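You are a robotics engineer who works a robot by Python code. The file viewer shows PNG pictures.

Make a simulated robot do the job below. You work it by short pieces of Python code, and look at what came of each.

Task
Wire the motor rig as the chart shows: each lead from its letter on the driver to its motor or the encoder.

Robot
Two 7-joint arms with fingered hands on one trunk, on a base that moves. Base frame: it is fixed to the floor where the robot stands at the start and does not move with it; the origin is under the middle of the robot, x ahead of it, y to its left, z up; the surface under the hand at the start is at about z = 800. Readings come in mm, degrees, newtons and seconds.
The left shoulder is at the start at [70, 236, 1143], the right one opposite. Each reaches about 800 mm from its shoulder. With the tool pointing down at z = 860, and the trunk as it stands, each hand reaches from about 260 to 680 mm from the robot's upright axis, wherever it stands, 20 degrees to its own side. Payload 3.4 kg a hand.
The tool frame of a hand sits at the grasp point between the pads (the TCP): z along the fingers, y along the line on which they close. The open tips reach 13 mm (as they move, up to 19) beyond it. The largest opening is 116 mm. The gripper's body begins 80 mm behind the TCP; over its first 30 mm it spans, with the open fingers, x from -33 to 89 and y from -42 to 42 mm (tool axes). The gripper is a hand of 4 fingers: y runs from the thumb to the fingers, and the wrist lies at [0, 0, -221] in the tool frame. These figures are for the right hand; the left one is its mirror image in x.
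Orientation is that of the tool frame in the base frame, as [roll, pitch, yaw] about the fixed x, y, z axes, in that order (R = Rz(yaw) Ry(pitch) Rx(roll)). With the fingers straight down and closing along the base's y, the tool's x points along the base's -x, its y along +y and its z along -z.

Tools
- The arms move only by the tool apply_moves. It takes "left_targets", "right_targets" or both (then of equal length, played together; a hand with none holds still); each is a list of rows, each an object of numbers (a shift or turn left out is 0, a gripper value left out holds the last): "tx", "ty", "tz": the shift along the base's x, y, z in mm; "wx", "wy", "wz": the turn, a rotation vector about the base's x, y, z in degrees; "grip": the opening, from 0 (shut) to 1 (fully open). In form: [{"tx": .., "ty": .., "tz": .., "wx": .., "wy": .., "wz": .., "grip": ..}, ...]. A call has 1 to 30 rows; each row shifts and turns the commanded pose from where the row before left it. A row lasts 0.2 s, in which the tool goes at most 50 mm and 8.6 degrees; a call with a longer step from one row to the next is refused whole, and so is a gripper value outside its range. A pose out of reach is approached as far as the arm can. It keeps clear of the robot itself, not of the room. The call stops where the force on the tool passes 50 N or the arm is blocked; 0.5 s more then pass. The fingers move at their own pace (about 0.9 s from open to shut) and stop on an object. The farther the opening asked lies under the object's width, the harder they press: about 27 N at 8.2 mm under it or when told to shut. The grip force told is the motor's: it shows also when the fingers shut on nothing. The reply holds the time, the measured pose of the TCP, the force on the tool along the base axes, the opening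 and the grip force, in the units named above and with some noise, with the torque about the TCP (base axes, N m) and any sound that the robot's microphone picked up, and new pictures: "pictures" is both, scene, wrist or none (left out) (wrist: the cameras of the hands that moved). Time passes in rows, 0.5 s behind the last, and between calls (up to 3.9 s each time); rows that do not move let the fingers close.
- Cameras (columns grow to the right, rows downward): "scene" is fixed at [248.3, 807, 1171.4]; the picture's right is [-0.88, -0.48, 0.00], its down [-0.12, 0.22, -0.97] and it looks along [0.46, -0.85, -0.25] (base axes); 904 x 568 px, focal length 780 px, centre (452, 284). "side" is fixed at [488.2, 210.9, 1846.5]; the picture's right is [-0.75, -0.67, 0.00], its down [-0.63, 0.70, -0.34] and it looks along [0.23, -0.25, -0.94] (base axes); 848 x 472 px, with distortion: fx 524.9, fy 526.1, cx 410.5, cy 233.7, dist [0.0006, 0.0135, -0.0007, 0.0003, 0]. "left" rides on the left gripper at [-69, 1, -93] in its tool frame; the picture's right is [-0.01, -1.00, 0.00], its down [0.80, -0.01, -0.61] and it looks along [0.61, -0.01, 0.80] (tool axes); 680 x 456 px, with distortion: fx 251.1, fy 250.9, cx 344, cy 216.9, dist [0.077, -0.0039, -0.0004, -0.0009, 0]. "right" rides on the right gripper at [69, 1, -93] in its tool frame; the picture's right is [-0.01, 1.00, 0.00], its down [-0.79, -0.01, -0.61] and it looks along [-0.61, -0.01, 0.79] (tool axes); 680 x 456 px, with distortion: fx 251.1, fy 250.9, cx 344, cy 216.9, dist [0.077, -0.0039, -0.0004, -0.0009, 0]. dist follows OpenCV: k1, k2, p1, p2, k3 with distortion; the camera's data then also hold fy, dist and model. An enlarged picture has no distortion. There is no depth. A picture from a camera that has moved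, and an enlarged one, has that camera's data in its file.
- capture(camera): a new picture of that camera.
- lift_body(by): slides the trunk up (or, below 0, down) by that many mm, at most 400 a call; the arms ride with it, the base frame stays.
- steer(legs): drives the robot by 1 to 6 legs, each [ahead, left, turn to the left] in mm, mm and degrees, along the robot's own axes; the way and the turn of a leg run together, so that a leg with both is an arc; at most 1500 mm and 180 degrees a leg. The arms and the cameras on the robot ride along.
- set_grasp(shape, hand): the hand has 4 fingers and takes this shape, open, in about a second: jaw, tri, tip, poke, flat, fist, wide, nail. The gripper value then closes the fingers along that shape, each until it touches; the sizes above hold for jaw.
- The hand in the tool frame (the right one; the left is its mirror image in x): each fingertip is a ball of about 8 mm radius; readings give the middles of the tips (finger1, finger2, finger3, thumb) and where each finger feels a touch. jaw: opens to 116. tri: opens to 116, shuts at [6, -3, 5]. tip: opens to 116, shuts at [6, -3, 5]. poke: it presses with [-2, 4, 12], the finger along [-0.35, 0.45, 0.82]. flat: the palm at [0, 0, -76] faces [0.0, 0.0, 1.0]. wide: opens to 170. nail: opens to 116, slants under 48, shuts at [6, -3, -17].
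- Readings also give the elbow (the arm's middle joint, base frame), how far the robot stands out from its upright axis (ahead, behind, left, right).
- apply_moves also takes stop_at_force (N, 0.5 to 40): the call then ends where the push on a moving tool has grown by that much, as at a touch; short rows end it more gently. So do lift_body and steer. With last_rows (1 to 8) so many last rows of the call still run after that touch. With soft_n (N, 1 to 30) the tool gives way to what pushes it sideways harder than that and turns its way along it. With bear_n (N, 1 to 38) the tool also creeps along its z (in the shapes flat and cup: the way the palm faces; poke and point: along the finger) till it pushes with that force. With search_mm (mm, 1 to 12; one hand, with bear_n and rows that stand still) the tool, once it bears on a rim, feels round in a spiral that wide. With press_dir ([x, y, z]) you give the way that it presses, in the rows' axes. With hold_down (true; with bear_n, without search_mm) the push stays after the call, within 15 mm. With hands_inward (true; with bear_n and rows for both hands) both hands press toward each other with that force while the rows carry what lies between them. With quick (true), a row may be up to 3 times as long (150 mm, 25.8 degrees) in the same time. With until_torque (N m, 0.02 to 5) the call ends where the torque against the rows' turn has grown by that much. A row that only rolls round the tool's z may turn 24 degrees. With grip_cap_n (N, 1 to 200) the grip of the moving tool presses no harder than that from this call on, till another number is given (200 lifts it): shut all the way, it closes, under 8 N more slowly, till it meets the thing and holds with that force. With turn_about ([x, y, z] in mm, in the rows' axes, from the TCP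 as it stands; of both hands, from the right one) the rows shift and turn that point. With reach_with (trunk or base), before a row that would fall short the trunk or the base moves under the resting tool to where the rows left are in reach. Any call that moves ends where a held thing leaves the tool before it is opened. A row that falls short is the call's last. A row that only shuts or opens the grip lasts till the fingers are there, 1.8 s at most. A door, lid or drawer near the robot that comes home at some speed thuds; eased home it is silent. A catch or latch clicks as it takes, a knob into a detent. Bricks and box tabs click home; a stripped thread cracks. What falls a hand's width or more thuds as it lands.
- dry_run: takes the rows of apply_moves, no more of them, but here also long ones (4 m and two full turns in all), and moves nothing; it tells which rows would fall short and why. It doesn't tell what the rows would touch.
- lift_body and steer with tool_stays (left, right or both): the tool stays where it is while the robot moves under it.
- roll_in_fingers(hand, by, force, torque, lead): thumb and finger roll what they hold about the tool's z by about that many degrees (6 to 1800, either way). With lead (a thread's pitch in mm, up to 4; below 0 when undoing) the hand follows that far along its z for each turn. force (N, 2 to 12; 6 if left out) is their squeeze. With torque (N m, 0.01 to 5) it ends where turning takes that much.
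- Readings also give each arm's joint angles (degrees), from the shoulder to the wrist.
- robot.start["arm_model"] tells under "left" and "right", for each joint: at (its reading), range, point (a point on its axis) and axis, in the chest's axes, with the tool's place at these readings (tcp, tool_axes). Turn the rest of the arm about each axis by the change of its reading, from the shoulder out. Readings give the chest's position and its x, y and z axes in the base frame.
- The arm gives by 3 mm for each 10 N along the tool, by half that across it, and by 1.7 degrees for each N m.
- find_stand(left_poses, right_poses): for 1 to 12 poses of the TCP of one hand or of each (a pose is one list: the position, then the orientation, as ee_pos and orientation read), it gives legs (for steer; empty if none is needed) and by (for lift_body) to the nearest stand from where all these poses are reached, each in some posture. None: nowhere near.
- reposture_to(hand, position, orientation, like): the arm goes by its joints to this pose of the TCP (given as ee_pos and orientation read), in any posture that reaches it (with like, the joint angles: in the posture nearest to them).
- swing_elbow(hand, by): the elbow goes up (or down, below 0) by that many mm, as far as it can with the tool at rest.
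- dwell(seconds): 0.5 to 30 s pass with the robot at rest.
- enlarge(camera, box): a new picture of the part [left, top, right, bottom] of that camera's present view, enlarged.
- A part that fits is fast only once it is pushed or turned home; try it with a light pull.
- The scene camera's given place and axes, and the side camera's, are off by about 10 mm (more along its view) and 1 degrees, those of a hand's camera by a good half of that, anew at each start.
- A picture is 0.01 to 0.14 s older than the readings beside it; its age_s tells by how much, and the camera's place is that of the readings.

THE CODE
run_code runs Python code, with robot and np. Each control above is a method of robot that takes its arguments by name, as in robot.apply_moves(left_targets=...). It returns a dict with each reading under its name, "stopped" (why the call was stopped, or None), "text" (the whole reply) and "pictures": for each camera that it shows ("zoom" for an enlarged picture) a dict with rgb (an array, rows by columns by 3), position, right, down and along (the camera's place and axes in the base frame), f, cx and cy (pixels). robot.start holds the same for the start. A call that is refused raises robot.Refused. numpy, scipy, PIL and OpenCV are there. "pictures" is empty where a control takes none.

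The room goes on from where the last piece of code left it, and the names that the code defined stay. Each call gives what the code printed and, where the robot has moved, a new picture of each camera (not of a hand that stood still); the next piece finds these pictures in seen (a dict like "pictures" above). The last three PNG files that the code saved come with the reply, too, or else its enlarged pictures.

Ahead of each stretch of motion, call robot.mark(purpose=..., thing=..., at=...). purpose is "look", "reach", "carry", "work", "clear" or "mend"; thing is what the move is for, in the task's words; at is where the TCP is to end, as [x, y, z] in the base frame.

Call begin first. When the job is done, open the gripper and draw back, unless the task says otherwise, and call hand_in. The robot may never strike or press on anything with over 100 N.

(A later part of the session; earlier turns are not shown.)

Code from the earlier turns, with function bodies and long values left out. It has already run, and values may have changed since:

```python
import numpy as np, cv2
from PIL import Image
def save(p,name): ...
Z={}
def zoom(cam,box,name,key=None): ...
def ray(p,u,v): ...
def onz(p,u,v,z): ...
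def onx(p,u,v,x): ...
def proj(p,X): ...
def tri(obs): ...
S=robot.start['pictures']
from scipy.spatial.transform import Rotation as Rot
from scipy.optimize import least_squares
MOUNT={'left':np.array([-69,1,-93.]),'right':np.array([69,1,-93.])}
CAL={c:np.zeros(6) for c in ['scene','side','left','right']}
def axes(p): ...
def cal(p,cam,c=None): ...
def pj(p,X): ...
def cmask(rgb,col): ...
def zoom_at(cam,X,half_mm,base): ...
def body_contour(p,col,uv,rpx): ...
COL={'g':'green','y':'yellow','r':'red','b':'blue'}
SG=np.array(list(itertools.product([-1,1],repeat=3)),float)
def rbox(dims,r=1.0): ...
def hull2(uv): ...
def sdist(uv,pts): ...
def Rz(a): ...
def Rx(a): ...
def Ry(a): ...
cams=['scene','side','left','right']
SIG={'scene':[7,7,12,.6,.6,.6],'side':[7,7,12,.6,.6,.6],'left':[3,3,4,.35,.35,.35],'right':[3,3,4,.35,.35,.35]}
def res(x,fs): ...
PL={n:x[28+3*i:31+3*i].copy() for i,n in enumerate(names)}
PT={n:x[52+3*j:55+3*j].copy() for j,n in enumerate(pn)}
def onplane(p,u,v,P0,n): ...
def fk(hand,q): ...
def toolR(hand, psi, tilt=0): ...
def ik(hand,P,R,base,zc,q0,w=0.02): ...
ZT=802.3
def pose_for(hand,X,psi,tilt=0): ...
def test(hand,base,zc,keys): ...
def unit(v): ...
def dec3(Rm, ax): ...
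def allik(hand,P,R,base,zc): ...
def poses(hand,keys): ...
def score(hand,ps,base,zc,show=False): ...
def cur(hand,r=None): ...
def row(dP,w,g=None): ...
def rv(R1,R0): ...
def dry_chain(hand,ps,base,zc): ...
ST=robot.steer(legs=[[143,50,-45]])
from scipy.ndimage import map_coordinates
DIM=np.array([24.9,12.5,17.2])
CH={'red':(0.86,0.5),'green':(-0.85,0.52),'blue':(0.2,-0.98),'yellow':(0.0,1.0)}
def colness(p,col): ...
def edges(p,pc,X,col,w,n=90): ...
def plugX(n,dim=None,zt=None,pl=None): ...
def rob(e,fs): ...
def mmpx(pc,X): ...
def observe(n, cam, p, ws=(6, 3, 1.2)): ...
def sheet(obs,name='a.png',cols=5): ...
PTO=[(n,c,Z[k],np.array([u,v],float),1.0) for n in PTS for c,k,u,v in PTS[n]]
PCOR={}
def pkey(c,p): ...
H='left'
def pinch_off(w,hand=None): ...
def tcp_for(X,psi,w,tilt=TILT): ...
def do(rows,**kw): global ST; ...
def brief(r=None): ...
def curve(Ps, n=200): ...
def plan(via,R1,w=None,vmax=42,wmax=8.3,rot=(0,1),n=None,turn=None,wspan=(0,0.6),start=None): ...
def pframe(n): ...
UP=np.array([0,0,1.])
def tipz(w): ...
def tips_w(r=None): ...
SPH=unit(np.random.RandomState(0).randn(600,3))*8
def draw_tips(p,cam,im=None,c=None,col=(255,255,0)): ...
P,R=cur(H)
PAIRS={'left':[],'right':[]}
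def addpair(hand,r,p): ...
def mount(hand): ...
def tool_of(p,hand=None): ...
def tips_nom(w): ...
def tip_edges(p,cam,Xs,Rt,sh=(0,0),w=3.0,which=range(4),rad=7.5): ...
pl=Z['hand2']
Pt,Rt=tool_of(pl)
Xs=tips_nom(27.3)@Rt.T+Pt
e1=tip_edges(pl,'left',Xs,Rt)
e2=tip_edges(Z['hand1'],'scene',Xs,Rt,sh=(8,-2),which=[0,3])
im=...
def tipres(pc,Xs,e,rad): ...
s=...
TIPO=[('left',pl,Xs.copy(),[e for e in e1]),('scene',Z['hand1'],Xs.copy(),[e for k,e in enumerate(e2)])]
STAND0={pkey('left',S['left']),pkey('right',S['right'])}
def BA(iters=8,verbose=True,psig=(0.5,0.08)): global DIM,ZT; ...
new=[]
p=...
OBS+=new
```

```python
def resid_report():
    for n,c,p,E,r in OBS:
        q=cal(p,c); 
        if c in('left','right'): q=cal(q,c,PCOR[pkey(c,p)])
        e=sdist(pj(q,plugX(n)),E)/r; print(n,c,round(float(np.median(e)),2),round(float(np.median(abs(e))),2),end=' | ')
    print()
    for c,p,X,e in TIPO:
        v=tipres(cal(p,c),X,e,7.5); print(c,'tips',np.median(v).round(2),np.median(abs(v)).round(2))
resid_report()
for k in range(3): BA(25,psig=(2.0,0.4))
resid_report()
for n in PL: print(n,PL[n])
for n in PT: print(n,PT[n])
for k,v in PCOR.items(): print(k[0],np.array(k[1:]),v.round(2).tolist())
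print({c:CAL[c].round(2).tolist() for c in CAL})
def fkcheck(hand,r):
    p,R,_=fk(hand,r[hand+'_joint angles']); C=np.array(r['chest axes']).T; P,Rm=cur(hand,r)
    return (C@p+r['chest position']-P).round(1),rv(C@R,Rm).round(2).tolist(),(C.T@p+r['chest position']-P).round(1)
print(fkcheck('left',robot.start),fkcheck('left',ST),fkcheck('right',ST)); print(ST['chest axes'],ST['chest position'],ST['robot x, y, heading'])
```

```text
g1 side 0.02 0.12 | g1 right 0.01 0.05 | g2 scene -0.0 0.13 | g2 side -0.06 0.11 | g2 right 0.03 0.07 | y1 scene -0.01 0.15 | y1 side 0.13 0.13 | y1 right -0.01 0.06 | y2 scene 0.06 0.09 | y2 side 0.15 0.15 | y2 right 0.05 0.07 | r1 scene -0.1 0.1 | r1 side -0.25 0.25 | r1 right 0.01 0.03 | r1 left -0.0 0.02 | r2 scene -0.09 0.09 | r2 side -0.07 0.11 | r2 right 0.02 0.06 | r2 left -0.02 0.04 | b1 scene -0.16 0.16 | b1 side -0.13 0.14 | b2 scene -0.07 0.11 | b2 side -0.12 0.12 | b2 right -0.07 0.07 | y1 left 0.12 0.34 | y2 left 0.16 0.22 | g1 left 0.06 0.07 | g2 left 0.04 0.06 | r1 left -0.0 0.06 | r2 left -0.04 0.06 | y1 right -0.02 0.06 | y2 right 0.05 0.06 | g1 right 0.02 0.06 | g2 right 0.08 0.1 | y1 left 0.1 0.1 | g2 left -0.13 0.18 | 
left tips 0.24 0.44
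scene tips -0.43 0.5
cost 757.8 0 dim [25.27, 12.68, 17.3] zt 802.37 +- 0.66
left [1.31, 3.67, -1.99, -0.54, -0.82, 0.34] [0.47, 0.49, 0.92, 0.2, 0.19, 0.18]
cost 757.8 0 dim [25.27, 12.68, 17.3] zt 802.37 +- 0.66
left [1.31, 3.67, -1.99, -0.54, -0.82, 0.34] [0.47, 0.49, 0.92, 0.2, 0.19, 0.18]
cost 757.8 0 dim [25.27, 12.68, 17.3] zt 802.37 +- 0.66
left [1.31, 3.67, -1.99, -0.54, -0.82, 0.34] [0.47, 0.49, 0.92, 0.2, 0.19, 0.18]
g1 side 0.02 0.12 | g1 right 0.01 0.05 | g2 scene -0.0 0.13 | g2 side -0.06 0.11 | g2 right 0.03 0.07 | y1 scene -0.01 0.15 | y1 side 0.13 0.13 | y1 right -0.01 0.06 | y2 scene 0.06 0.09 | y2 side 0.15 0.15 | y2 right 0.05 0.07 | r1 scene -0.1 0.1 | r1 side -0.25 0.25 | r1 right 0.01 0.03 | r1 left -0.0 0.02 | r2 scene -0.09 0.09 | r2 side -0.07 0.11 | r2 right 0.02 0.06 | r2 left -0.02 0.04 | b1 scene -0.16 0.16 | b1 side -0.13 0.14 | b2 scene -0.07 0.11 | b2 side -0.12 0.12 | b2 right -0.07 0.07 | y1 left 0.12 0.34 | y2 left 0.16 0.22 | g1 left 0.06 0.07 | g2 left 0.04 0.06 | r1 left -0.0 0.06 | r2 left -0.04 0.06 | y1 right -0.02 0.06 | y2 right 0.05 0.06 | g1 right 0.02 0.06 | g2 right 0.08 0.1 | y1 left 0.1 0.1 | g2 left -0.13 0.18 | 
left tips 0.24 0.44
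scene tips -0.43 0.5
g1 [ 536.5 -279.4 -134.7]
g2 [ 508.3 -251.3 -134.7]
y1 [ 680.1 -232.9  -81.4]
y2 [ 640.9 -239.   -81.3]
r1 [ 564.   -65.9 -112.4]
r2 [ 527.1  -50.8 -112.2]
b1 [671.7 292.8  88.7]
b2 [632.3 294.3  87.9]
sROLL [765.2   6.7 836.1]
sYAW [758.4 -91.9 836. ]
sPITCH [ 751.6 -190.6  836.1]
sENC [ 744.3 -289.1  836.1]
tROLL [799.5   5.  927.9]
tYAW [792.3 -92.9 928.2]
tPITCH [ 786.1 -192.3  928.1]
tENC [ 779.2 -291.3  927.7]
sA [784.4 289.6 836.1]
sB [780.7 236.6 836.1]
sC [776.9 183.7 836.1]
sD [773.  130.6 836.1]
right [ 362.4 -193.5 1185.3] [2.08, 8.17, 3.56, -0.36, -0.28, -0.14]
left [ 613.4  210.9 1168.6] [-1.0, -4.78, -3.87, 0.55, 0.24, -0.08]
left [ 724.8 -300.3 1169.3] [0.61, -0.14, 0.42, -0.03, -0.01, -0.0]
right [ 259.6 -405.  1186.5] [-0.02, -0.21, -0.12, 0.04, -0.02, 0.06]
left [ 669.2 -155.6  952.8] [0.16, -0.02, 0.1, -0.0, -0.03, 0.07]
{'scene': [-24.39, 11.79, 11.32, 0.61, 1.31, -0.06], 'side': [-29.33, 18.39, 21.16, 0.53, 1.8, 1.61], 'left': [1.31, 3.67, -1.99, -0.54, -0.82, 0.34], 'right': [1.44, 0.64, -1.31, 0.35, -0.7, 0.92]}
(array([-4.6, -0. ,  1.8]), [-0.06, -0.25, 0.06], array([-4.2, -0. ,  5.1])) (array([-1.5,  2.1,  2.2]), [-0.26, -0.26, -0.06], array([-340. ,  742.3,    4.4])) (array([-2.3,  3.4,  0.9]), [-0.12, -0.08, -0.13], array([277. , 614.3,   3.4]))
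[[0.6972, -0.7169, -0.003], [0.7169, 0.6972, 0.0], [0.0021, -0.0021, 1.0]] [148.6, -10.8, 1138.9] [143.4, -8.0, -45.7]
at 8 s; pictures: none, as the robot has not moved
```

```python
def BA(iters=15,verbose=True,psig=(0.7,0.12),tol=0.05):
    global ZT,DIM
    V={('cal',c):CAL[c].copy() for c in cams}; V['dim']=DIM.copy(); V['zt']=np.array([ZT])
    blocks=[]  # keys, f, sigma(robust) or None, weight
    def camof(V,c,p):
        q=cal(p,c,V[('cal',c)])
        return cal(q,c,V[pkey(c,p)]) if c in('left','right') else q
    def ck(c,p):
        if c in('left','right'):
            k=pkey(c,p)
            if k not in V:
                sg=(3,0.3) if k in STAND0 else psig
                V[k]=PCOR.get(k,np.zeros(6)).copy(); blocks.append(([k],lambda V,k=k,sg=sg:V[k]/np.repeat(sg,3),False,1))
            return [('cal',c),k]
        return [('cal',c)]
    lite=lambda p:{k:v for k,v in p.items() if k in('position','right','down','along','f','cx','cy')}
    for n,c,p,E,r in OBS:
        V[('pl',n)]=PL[n].copy(); sg=max(0.15,1.0/r); p=lite(p)
        blocks.append((ck(c,p)+[('pl',n),'dim','zt'],lambda V,n=n,c=c,p=p,E=E,r=r,sg=sg:sdist(pj(camof(V,c,p),plugX(n,V['dim'],V['zt'][0],V[('pl',n)])),E)/r/sg,True,0.12))
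    for n,c,p,uv,sg in PTO:
        V[('pt',n)]=PT[n].copy(); p=lite(p)
        blocks.append((ck(c,p)+[('pt',n)],lambda V,n=n,c=c,p=p,uv=uv,sg=sg:(pj(camof(V,c,p),V[('pt',n)])[0]-uv)/sg,True,1))
    for c,p,X,e in TIPO:
        blocks.append(([('cal',c)],lambda V,c=c,p=lite(p),X=X,e=e:tipres(cal(p,c,V[('cal',c)]),X,e,7.5)/(0.2 if c=='left' else 0.6),True,0.2))
    sk=[k for k in V if k[0]=='pt' and k[1][0]=='s']
    blocks.append((sk,lambda V:(lambda z:(z-z.mean())/0.15)(np.array([V[k][2] for k in sk])),False,1))
    for c in cams: blocks.append(([('cal',c)],lambda V,c=c:V[('cal',c)]/SIG[c],False,1))
    off={}; N=0
    for k in V: off[k]=N; N+=len(V[k])
    cst=lambda r,rb,w:w*((4*np.log1p(r*r/4)).sum() if rb else r@r)
    lam=1e-3
    for it in range(iters):
        Hh=np.zeros((N,N)); g=np.zeros(N); cost=0
        for ks,f,rb,w in blocks:
            r0=f(V); idx=[]; J=[]
            for k in ks:
                for j in range(len(V[k])):
                    v=V[k][j]; V[k][j]=v+1e-4; J.append((f(V)-r0)/1e-4); V[k][j]=v; idx.append(off[k]+j)
            J=np.array(J).T; W=w/(1+r0*r0/4) if rb else np.full(len(r0),w)
            Hh[np.ix_(idx,idx)]+=J.T@(J*W[:,None]); g[idx]+=J.T@(W*r0); cost+=cst(r0,rb,w)
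        for tr in range(8):
            d=-np.linalg.solve(Hh+lam*np.eye(N),g); Wv={k:V[k]+d[off[k]:off[k]+len(V[k])] for k in V}
            cs=sum(cst(f(Wv),rb,w) for _,f,rb,w in blocks)
            if cs<cost: V=Wv; lam/=5; break
            lam=max(lam*8,0.02)
        if cost-cs<tol: break
    sd=np.sqrt(np.diag(np.linalg.inv(Hh+1e-6*np.eye(N))))
    for k in V:
        if k[0]=='cal': CAL[k[1]]=V[k]
        elif k[0]=='pl': PL[k[1]]=V[k]
        elif k[0]=='pt': PT[k[1]]=V[k]
        elif k[0] in('left','right'): PCOR[k]=V[k]
    DIM=V['dim']; ZT=float(V['zt'][0])
    if verbose:
        print('cost',round(cost,1),it,lam,'dim',DIM.round(2).tolist(),'zt',round(ZT,2),'+-',sd[off['zt']].round(2))
        print('left',CAL['left'].round(2).tolist(),sd[off[('cal','left')]:][:6].round(2).tolist())
import time
for ps in [(0.7,0.12),(2.0,0.4)]:
    t=time.time(); BA(30,psig=ps); print(time.time()-t); resid_report()
    print({n:PL[n].round(1).tolist() for n in PL}); print({n:PT[n].round(1).tolist() for n in PT if n[0]=='s'})
    for k,v in PCOR.items(): print(k[0],np.array(k[1:]),v.round(2).tolist())
    print({c:CAL[c].round(2).tolist() for c in CAL})
```

```text
cost 314.3 5 6.400000000000002e-08 dim [25.58, 12.78, 17.47] zt 801.57 +- 0.42
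left [-0.38, 3.63, -3.7, -0.58, 0.01, -0.45] [0.26, 0.29, 0.46, 0.12, 0.11, 0.09]
3.437657594680786
g1 side -0.01 0.04 | g1 right -0.04 0.05 | g2 scene 0.06 0.07 | g2 side -0.0 0.02 | g2 right -0.01 0.02 | y1 scene 0.01 0.07 | y1 side 0.12 0.12 | y1 right -0.05 0.06 | y2 scene 0.03 0.07 | y2 side 0.13 0.13 | y2 right 0.01 0.05 | r1 scene -0.05 0.05 | r1 side 0.0 0.02 | r1 right -0.03 0.04 | r1 left 0.03 0.05 | r2 scene -0.04 0.05 | r2 side 0.02 0.03 | r2 right -0.01 0.02 | r2 left 0.03 0.05 | b1 scene -0.09 0.09 | b1 side 0.0 0.04 | b2 scene -0.05 0.05 | b2 side 0.04 0.05 | b2 right -0.09 0.09 | y1 left 0.08 0.17 | y2 left 0.1 0.14 | g1 left 0.03 0.08 | g2 left 0.02 0.05 | r1 left -0.02 0.04 | r2 left -0.06 0.06 | y1 right -0.03 0.04 | y2 right 0.02 0.05 | g1 right -0.01 0.03 | g2 right 0.02 0.04 | y1 left 0.13 0.13 | g2 left 0.04 0.11 | 
left tips 0.05 0.15
scene tips -0.32 0.35
{'g1': [536.3, -282.4, -133.7], 'g2': [507.1, -254.8, -133.8], 'y1': [680.3, -232.7, -80.2], 'y2': [640.8, -239.7, -80.2], 'r1': [559.6, -67.3, -111.3], 'r2': [522.2, -53.0, -111.2], 'b1': [662.0, 298.3, 89.5], 'b2': [621.8, 298.9, 89.1]}
{'sROLL': [762.4, 10.7, 835.3], 'sYAW': [757.4, -89.1, 835.2], 'sPITCH': [752.4, -188.8, 835.2], 'sENC': [746.7, -288.1, 835.2], 'sA': [777.2, 296.9, 835.3], 'sB': [774.5, 242.9, 835.2], 'sC': [771.7, 189.0, 835.3], 'sD': [768.7, 135.0, 835.2]}
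right [ 362.4 -193.5 1185.3] [-1.22, 1.29, 0.66, -0.11, 0.11, -0.04]
left [ 613.4  210.9 1168.6] [-1.58, 1.17, 0.29, 0.17, 0.08, -0.05]
left [ 724.8 -300.3 1169.3] [-0.16, 0.05, 0.29, -0.05, -0.02, -0.05]
right [ 259.6 -405.  1186.5] [-0.09, 0.11, -0.09, -0.02, -0.04, 0.0]
left [ 669.2 -155.6  952.8] [-0.03, -0.32, 0.6, 0.03, -0.03, 0.03]
{'scene': [-3.03, 9.11, -6.71, 0.45, 0.14, -0.39], 'side': [-0.29, 2.48, 5.54, -0.48, 0.29, 0.77], 'left': [-0.38, 3.63, -3.7, -0.58, 0.01, -0.45], 'right': [-2.87, 3.3, -1.68, -0.29, -0.22, -0.04]}
cost 309.0 2 8.000000000000001e-06 dim [25.54, 12.75, 17.45] zt 801.64 +- 0.58
left [-0.43, 3.97, -4.11, -0.45, 0.03, -0.42] [0.44, 0.46, 0.51, 0.2, 0.19, 0.15]
1.3946716785430908
g1 side -0.01 0.04 | g1 right -0.03 0.05 | g2 scene 0.06 0.07 | g2 side 0.0 0.02 | g2 right -0.01 0.02 | y1 scene 0.01 0.06 | y1 side 0.12 0.12 | y1 right -0.05 0.07 | y2 scene 0.04 0.06 | y2 side 0.13 0.13 | y2 right 0.01 0.05 | r1 scene -0.05 0.05 | r1 side 0.0 0.02 | r1 right -0.03 0.04 | r1 left 0.03 0.05 | r2 scene -0.04 0.05 | r2 side 0.02 0.03 | r2 right -0.01 0.03 | r2 left 0.03 0.04 | b1 scene -0.09 0.09 | b1 side 0.01 0.04 | b2 scene -0.05 0.05 | b2 side 0.04 0.05 | b2 right -0.09 0.09 | y1 left 0.08 0.17 | y2 left 0.1 0.14 | g1 left 0.02 0.08 | g2 left 0.03 0.05 | r1 left -0.02 0.04 | r2 left -0.06 0.06 | y1 right -0.03 0.04 | y2 right 0.02 0.05 | g1 right -0.01 0.03 | g2 right 0.03 0.04 | y1 left 0.1 0.1 | g2 left 0.02 0.1 | 
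left tips 0.05 0.12
scene tips -0.21 0.22
{'g1': [536.3, -281.8, -133.7], 'g2': [507.2, -254.3, -133.8], 'y1': [680.1, -232.2, -80.2], 'y2': [640.6, -239.1, -80.1], 'r1': [559.5, -67.0, -111.3], 'r2': [522.1, -52.7, -111.1], 'b1': [661.6, 298.1, 89.5], 'b2': [621.5, 298.6, 89.2]}
{'sROLL': [762.0, 10.9, 835.3], 'sYAW': [757.0, -88.8, 835.2], 'sPITCH': [752.0, -188.4, 835.2], 'sENC': [746.4, -287.5, 835.2], 'sA': [776.7, 296.7, 835.3], 'sB': [774.0, 242.8, 835.3], 'sC': [771.2, 189.0, 835.3], 'sD': [768.3, 135.0, 835.3]}
right [ 362.4 -193.5 1185.3] [-1.75, 1.84, 0.7, -0.15, 0.01, -0.03]
left [ 613.4  210.9 1168.6] [-1.34, 1.09, 1.3, 0.09, 0.06, -0.1]
left [ 724.8 -300.3 1169.3] [-0.42, -0.2, 1.5, -0.2, -0.03, -0.08]
right [ 259.6 -405.  1186.5] [-0.08, 0.34, -0.6, -0.07, -0.17, -0.01]
left [ 669.2 -155.6  952.8] [0.44, -0.67, 1.64, 0.07, -0.25, -0.01]
{'scene': [-2.58, 9.32, -5.51, 0.45, 0.13, -0.39], 'side': [-0.01, 3.05, 7.0, -0.47, 0.28, 0.75], 'left': [-0.43, 3.97, -4.11, -0.45, 0.03, -0.42], 'right': [-1.94, 2.61, -1.17, -0.26, -0.11, -0.05]}
at 8 s; pictures: none, as the robot has not moved
```

```python
BA(20,psig=(0.5,0.1))
def now():
    p=robot.capture(camera=H)['pictures'][H]; return tool_of(p)
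def do(rows,**kw):
    global ST
    ST=robot.apply_moves(**{H+'_targets':rows},**kw)
    if len(PAIRS[H])<60: addpair(H,ST,robot.capture(camera=H)['pictures'][H])
    return ST
def steps(Ps,P0): 
    o=[]
    for P in Ps: o.append(row(P-P0,[0,0,0])); P0=P
    return o
SWEEP=[(-17.3,12.9),(-13.0,16.5),(-8.4,20.3),(-3.5,22.7),(1.5,24.2),(6,25.0)]
def topple_poses(n,side,w=27.3,tilt=10,back=1.5):
    c,a,l=pframe(n); out=[]
    for s_,z in SWEEP:
        P,R=tcp_for(c-back*a+side*l*(s_+w/2+8)+UP*z,PL[n][2],w,tilt); out.append(P)
    return out,R
Ps,R=topple_poses('y2',-1)
P0,R0=now()
rows=plan([Ps[0]+UP*32,Ps[0]+UP*12,Ps[0]],R,vmax=16,start=(P0,R0),rot=(0,0.7))
robot.mark(purpose='reach',thing='yellow lead',at=Ps[0].round().tolist())
do(rows); brief(); print(len(rows),Ps[0],now()[0])
zoom_at('scene',[650,-235,815],45,S['scene']); 
```

```text
cost 315.3 2 8.000000000000001e-06 dim [25.58, 12.78, 17.47] zt 801.61 +- 0.39
left [-0.41, 3.58, -3.59, -0.6, 0.02, -0.45] [0.25, 0.27, 0.44, 0.11, 0.11, 0.11]
t 9.8 stopped None | tcp [ 633.6 -219.5  822.7] ori [-179.7, 9.9, -80.5] | pinch [ 635.9 -237.3  814.2] w 27.1 gf 0.0 F [-0.5, 0.4, 0.1] M [-0.01, -0.01, -0.01]
  q [80.3, 38.0, -93.4, 85.4, -95.1, 89.8, 103.4] elbow [632.5, 45.1, 1097.3] tips [[-18.9, 22.2, 4.7], [19.1, 22.3, 5.1], [19.2, -20.8, 5.5], [-18.7, -21.7, 5.3]]
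   ["left joints allow a turn about the tool's z of: [270.0, -70.0]"]
6 [ 633.2 -221.5  822.8] [ 632.6 -221.6  822.8]
at 10 s; pictures: scene, left, side, 096_zoom.png
```

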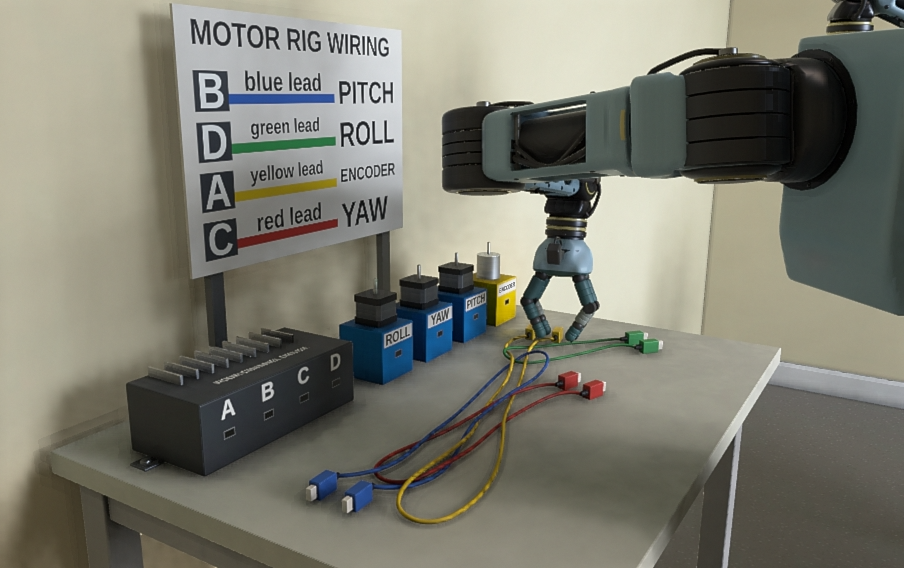

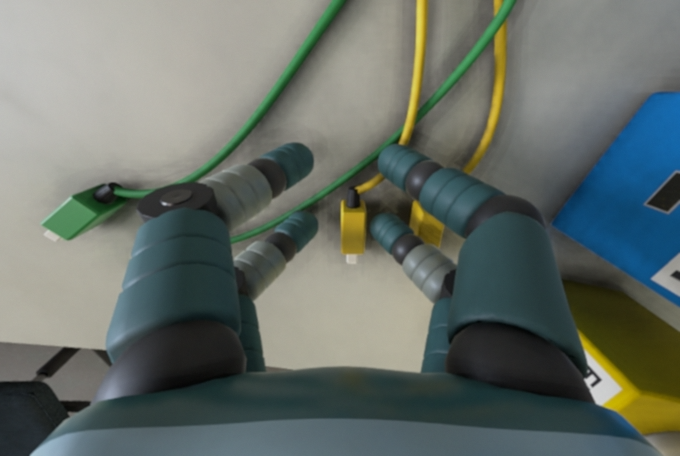

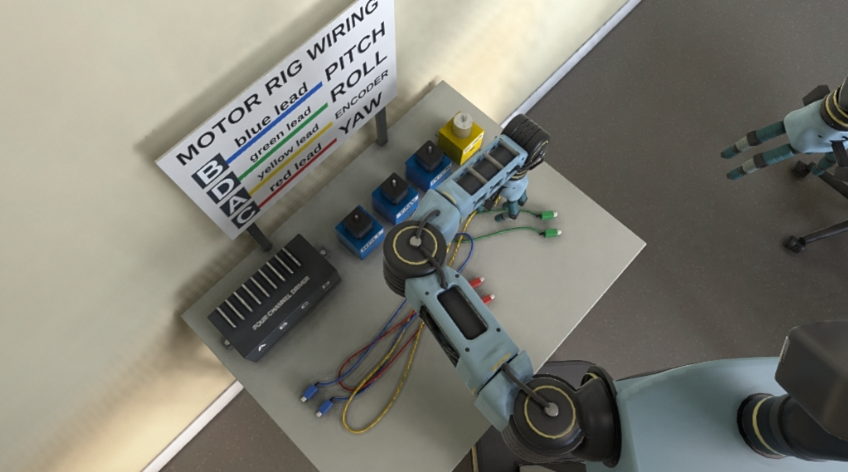

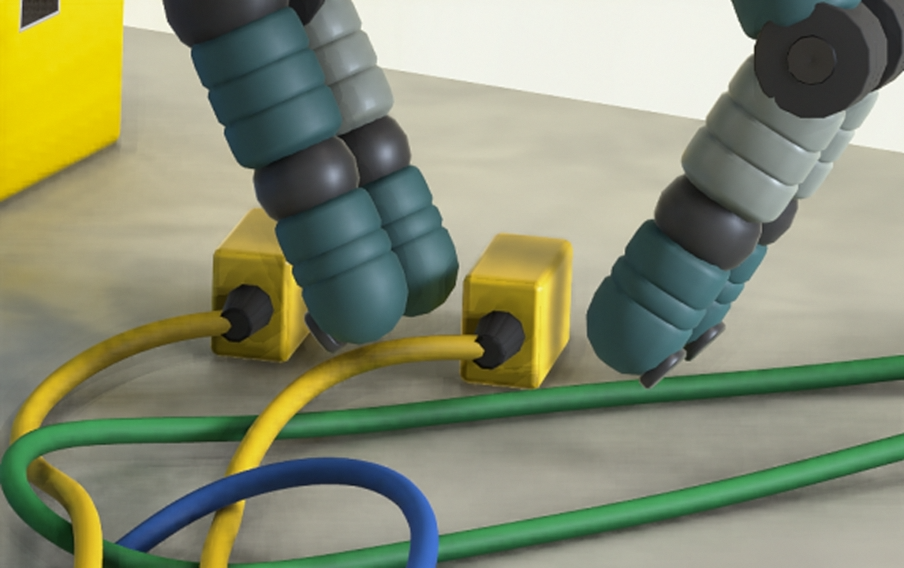

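```python
robot.mark(purpose='work',thing='yellow lead',at=Ps[-1].round().tolist())
do(steps(Ps[1:],now()[0])); brief()
p=zoom_at('scene',[640,-235,815],45,S['scene']); save(p,'a.png')
p=zoom('left',[270,150,420,290],'b.png')
```

```text
t 11.4 stopped None | tcp [ 609.8 -225.5  833.2] ori [-179.7, 9.9, -80.5] | pinch [ 612.9 -243.1  824.9] w 27.1 gf 0.0 F [0.0, -0.1, -0.4] M [-0.04, -0.01, 0.06]
  q [81.0, 37.3, -92.8, 89.1, -94.4, 91.2, 107.5] elbow [630.5, 41.9, 1100.9] tips [[-18.9, 22.2, 4.7], [19.1, 22.3, 5.1], [19.0, -22.6, 5.2], [-18.7, -21.7, 5.3]]
   ["left joints allow a turn about the tool's z of: [280.0, -60.0]"]
at 11 s; pictures: scene, left, side, a.png, b.png
```

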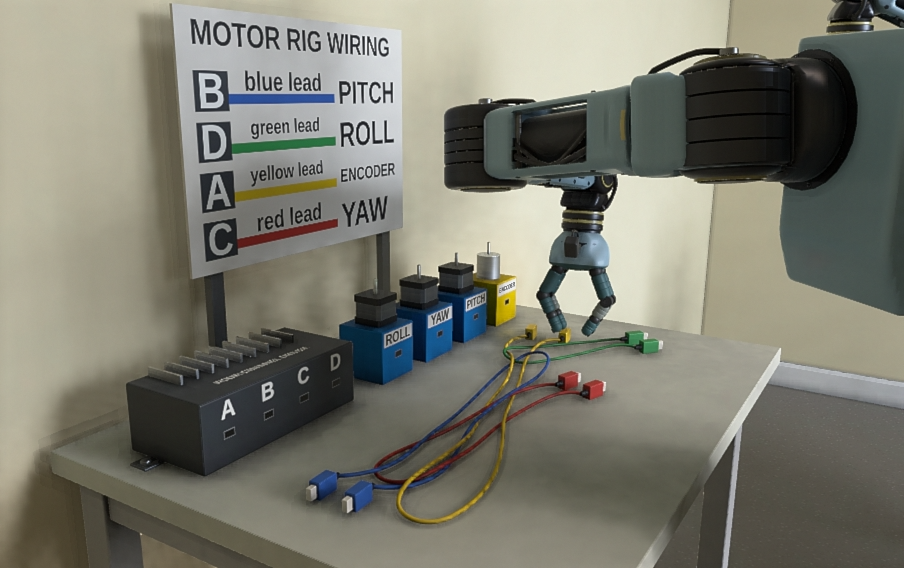

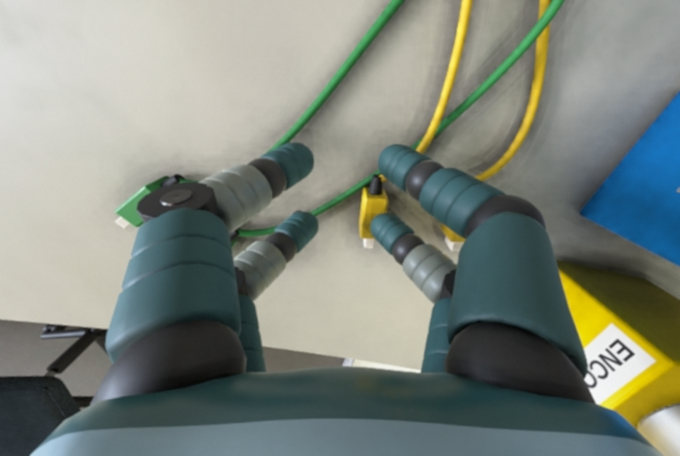

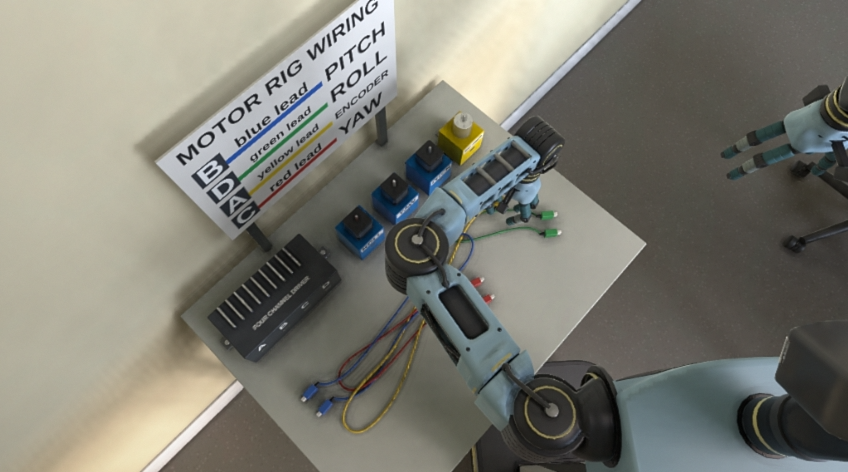

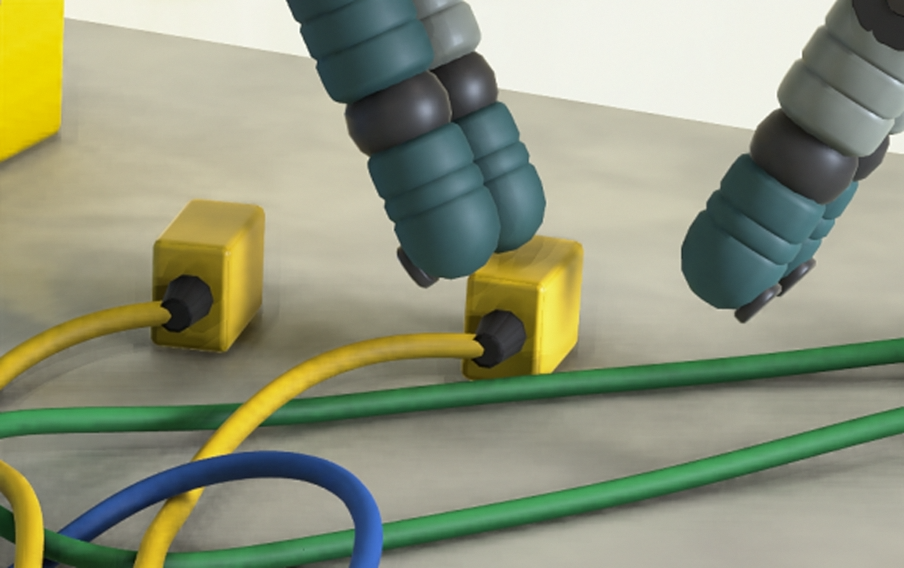

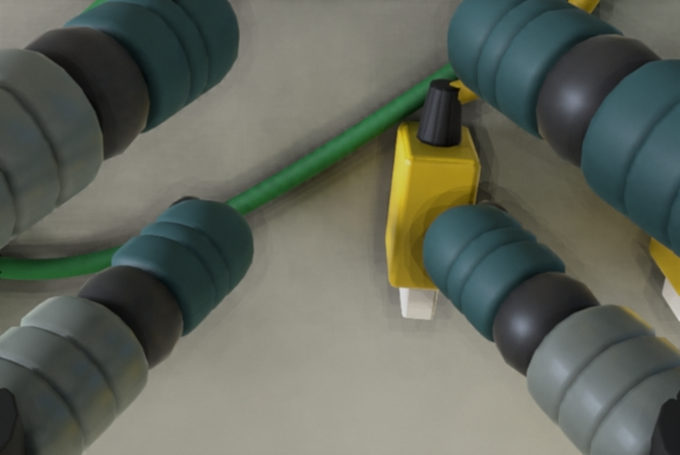

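```python
def fitplug(n,guess,views,ws=(6,3,1.2,0.8),half=24,show='c.png',key=None):
    # plug lying on the table; views: camera names
    PL[n]=np.array(guess,float); ps=[]
    for c in views:
        base=robot.capture(camera=c)['pictures'][c]; ps.append((c,zoom_at(c,plugX(n).mean(0),half,base)))
    for w in ws:
        ob=[]
        for c,p in ps:
            pc=cal(p,c); r=mmpx(pc,plugX(n).mean(0)); ob.append((n,c,p,edges(p,pc,plugX(n),COL[n[0]],w*r),r,pc))
        s=least_squares(lambda x:np.concatenate([rob(sdist(pj(pc,plugX(n,pl=x)),E)/r,w/6)*(1 if c==H else 0.5) for _,c,p,E,r,pc in ob if len(E)]+[(x-guess)*0.02]),PL[n]); PL[n]=s.x
    print(n,PL[n],[(c,len(E),round(float(np.median(abs(sdist(pj(pc,plugX(n)),E)/r))),2)) for _,c,p,E,r,pc in ob if len(E)])
    if show: sheet([o[:5] for o in ob],show,2)
    return [o[:5] for o in ob]
c,a,l=pframe('y2')
ob=fitplug('y2b',[*(c-12*l)[:2],-83],['left','scene'])
Pt,Rt=now(); c,a,l=pframe('y2b')
print([[round(float((t-c)@v),1) for v in (a,l,UP)] for t in tips_nom(27.3)@Rt.T+Pt])
print(ST['text'])
```

```text
y2b [ 628.7 -239.7  -84.1] [('left', 62, 0.06), ('scene', 65, 0.6)]
[[-34.6, -40.3, 30.8], [2.8, -37.9, 24.3], [0.1, 5.3, 24.5], [-37.3, 3.0, 31.0]]
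clock: 11.4
left_ee_pos: [609.8, -225.5, 833.2]
left_orientation: [-179.7, 9.9, -80.5]
left_force: [0.0, -0.1, -0.4]
left_moment: [-0.04, -0.01, 0.06]
left_width: 27.1
left_grip_force: 0.0
left_shape: jaw
left_fingertips: [[-18.9, 22.2, 4.7], [19.1, 22.3, 5.1], [19.0, -22.6, 5.2], [-18.7, -21.7, 5.3]]
left_joint angles: [81.0, 37.3, -92.8, 89.1, -94.4, 91.2, 107.5]
left_elbow: [630.5, 41.9, 1100.9]
right_ee_pos: [308.3, -455.5, 1094.1]
right_orientation: [-180.0, -0.1, 134.3]
right_force: [0.2, -0.2, -0.2]
right_moment: [0.03, 0.02, -0.02]
right_width: 116.0
right_grip_force: 0.1
right_shape: jaw
right_fingertips: [[19.1, 66.2, 5.3], [-18.9, 65.6, 5.1], [-19.2, -66.0, 5.8], [19.6, -66.0, 4.1]]
right_joint angles: [98.1, 46.8, -67.8, 103.5, -77.0, 115.7, 150.8]
right_elbow: [35.0, -493.9, 1180.6]
left joints allow a turn about the tool's z of: [280.0, -60.0]
trunk travel left (down, up): [-646.0, 294.0]
robot x, y, heading: [143.4, -8.0, -45.7]
stands out: [564.0, 263.0, 445.0, 490.0]
chest position: [148.5, -11.0, 1138.9]
chest axes: [[0.6972, -0.7169, -0.0031], [0.7169, 0.6972, 0.0001], [0.002, -0.0023, 1.0]]
at 11 s; pictures: c.png
```

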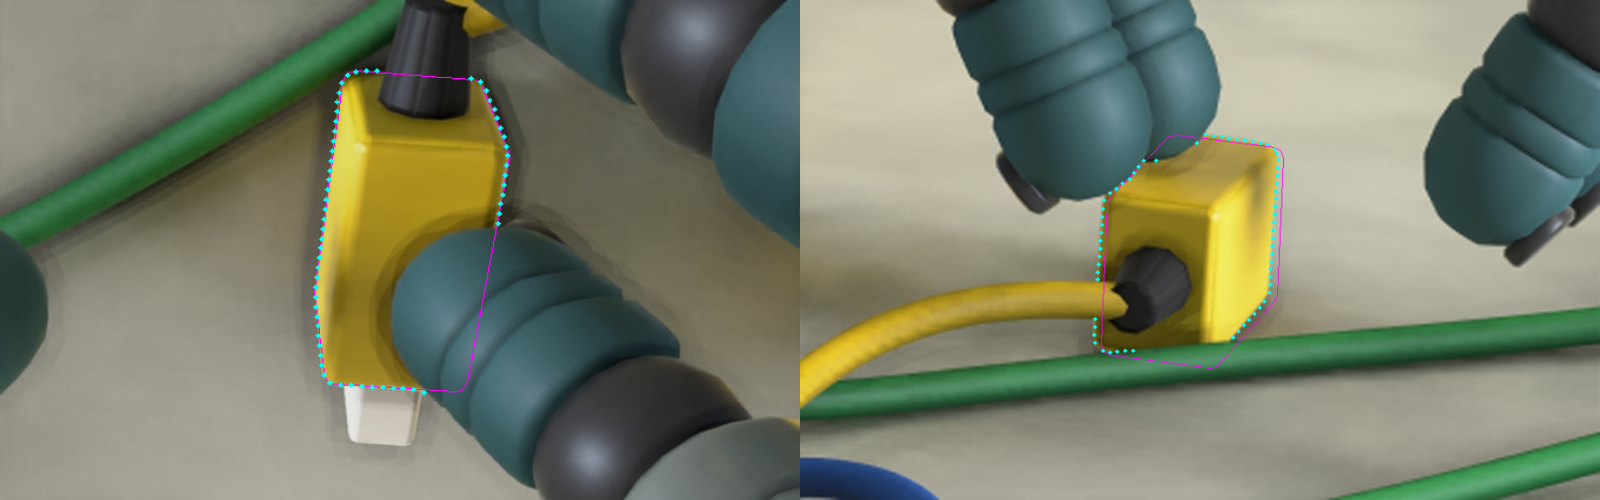

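```python
def fingerA(n,side,pts,w=27.3,tilt=10,back=0.5,psi=None):
    # pts: (distance past the plug's far bottom edge, height) of the rolling fingertip's centre
    c,a,l=pframe(n); psi=PL[n][2] if psi is None else psi; lh=np.array([-np.sin(np.radians(psi)),np.cos(np.radians(psi)),0]); out=[]
    for x_,z in pts:
        P,R=tcp_for(c-back*a+side*l*(6.0+x_)+side*lh*(w/2+8)+UP*z,psi,w,tilt); out.append(P)
    return out,R
Ps,R=fingerA('y2b',-1,[(-10,27),(-2,27),(-1.7,23.5),(-1.7,23.5),(2.9,23.6),(7.6,22.9),(12.3,21.7)],psi=-80.4)
robot.mark(purpose='mend',thing='yellow lead',at=Ps[-1].round().tolist())
do(steps(Ps,now()[0])); brief()
p=zoom_at('scene',[625,-240,815],35,S['scene']); save(p,'a.png')
p=zoom('left',[290,160,420,270],'b.png')
```

```text
t 13.3 stopped None | tcp [ 586.9 -226.   832.5] ori [-179.6, 10.1, -80.3] | pinch [ 590.  -243.8  824.6] w 27.5 gf 0.2 F [0.0, 0.0, 0.2] M [0.01, -0.02, -0.02]
  q [80.6, 36.7, -92.8, 92.6, -94.7, 91.3, 111.8] elbow [626.8, 35.8, 1100.6] tips [[-18.9, 22.2, 4.7], [19.1, 22.3, 5.1], [19.3, -22.3, 4.1], [-18.7, -21.7, 5.3]]
   ["left joints allow a turn about the tool's z of: [280.0, -60.0]"]
at 13 s; pictures: scene, left, side, a.png, b.png
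```

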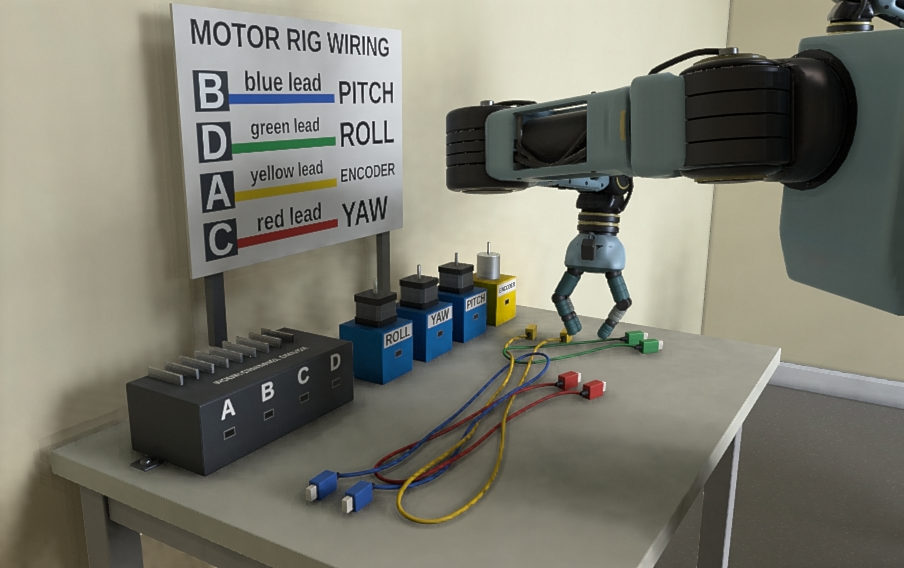

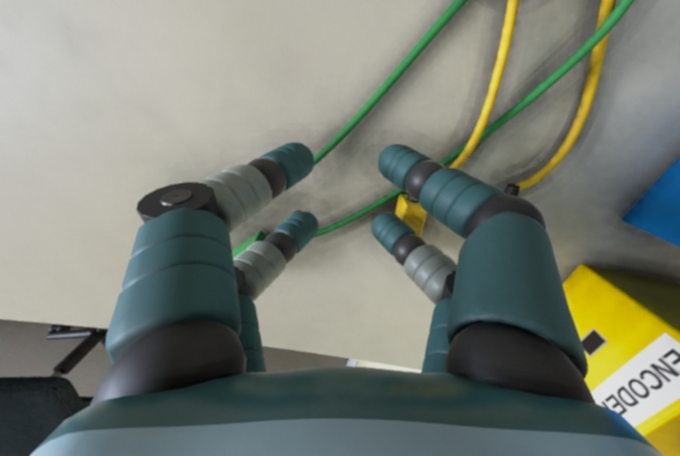

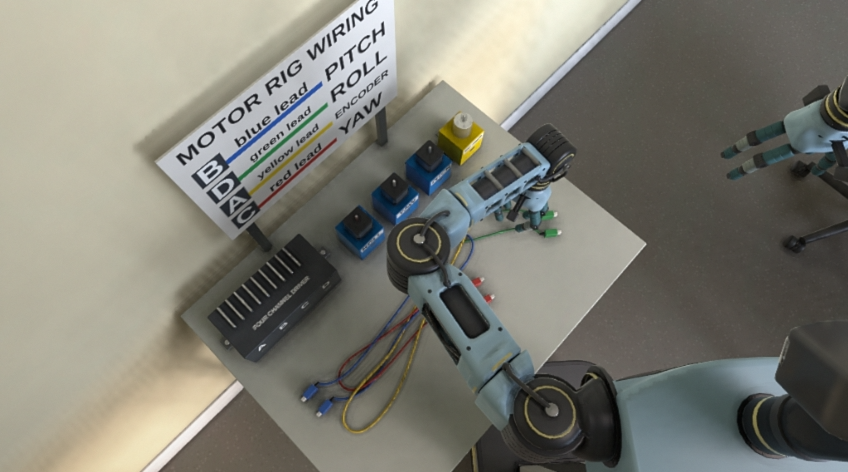

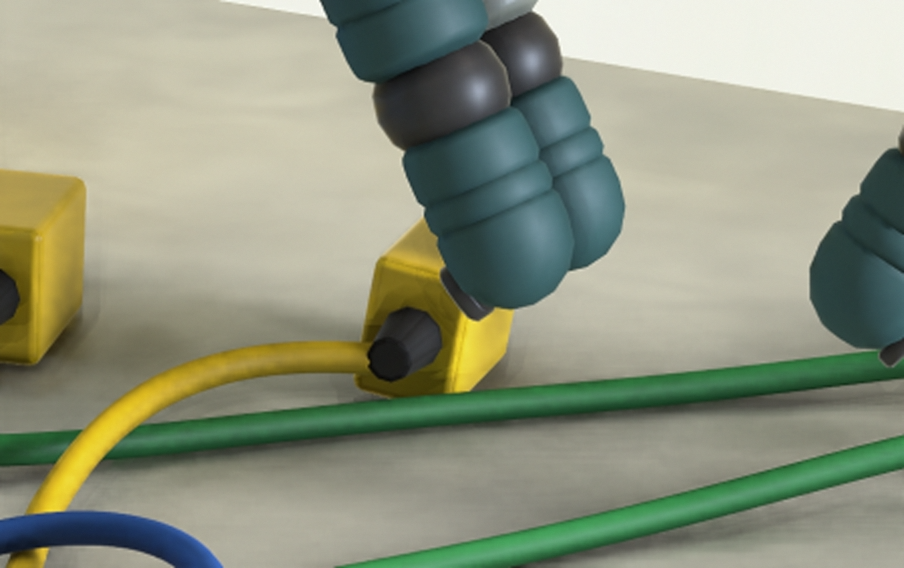

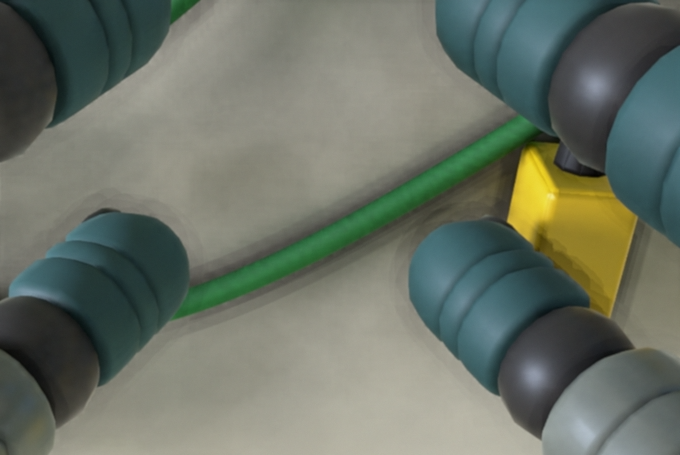

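```python
def pX(x):  # free plug: centre, yaw, pitch, roll (roll 0 = flat)
    return rbox([DIM[0],DIM[2],DIM[1]])@pR(x).T+x[:3]
def pR(x): return Rz(x[3])@Ry(x[4])@Rx(x[5])
def fit6(col,x0,views,ws=(3,2,1.2,0.8),half=26,sig=(5,5,3,10,10,15),show='c.png',ps=None):
    x=np.array(x0,float); x0=x.copy()
    if ps is None:
        ps=[]
        for c in views:
            base=robot.capture(camera=c)['pictures'][c]; ps.append((c,zoom_at(c,x[:3],half,base)))
    for w in ws:
        ob=[]
        for c,p in ps:
            pc=cal(p,c); r=mmpx(pc,x[:3]); ob.append((c,p,edges(p,pc,pX(x),col,w*r),r,pc))
        def f(y):
            o=[]
            for k,(c,p,E,r,pc) in enumerate(ob):
                sh=y[6:8]*r if c!=H else 0
                if len(E): o.append(rob(sdist(pj(pc,pX(y))+sh,E)/r,w/7)*0.5)
            return np.concatenate(o+[(y[:6]-x0)/sig,y[6:8]/0.7])
        y=least_squares(f,np.r_[x,0,0]).x; x=y[:6]
    tiles=[]
    for c,p,E,r,pc in ob:
        im=np.array(p['rgb']).astype(np.uint8).copy(); sh=y[6:8]*r if c!=H else 0
        cv2.polylines(im,[(hull2(pj(pc,pX(x))+sh)[0]).round().astype(np.int32)],True,(255,0,255),1)
        cor=(SG*[DIM[0],DIM[2],DIM[1]]/2*0.97)@pR(x).T+x[:3]; uv=(pj(pc,cor)+sh).round().astype(int)
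        for u in uv: cv2.circle(im,tuple(u),3,(255,255,255),1)
        for e in E: cv2.circle(im,tuple(e.round().astype(int)),2,(0,255,255),-1)
        tiles.append(cv2.resize(im,(int(im.shape[1]*500/im.shape[0]),500),interpolation=cv2.INTER_AREA))
    if show: Image.fromarray(np.hstack(tiles)).save(show)
    print('plug',x,'shift',y[6:8],[(c,len(E)) for c,p,E,r,pc in ob]); return x
x=fit6('yellow',[625,-240,811,-88,0,100],['left','scene'])
Pt,Rt=now(); print(Pt,Ps[-1])
print([((t-x[:3])@pR(x)).round(1).tolist() for t in tips_nom(27.3)@Rt.T+Pt])
r=robot.dwell(seconds=1.0); ST=r; brief()
x=fit6('yellow',x,['left','scene'],show='b.png')
```

```text
plug [ 628.5 -242.1  810.7  -84.5    2.    88.4] shift [0.3 0.5] [('left', 36), ('scene', 50)]
[ 587.3 -227.1  834. ] [ 586.1 -227.1  831.6]
[[-37.6, 18.5, 63.1], [-0.1, 13.3, 60.3], [-3.1, 14.6, 17.1], [-40.6, 19.9, 19.9]]
t 14.4 stopped None | tcp [ 586.8 -226.   832.7] ori [-179.7, 10.0, -80.5] | pinch [ 589.8 -243.9  824.8] w 27.5 gf 0.1 F [-0.7, -1.2, -0.1] M [-0.02, 0.01, 0.0]
  q [80.6, 36.7, -92.8, 92.6, -94.7, 91.3, 111.8] elbow [626.8, 35.8, 1100.6] tips [[-18.9, 22.2, 4.7], [19.1, 22.3, 5.1], [19.3, -22.3, 4.1], [-18.7, -21.7, 5.3]]
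   ['left_mean force: [0.13, -0.1, -0.1]']
plug [ 628.4 -242.   810.8  -84.6    1.5   88.7] shift [0.2 0.7] [('left', 37), ('scene', 52)]
at 14 s; pictures: scene, side, c.png, b.png
```

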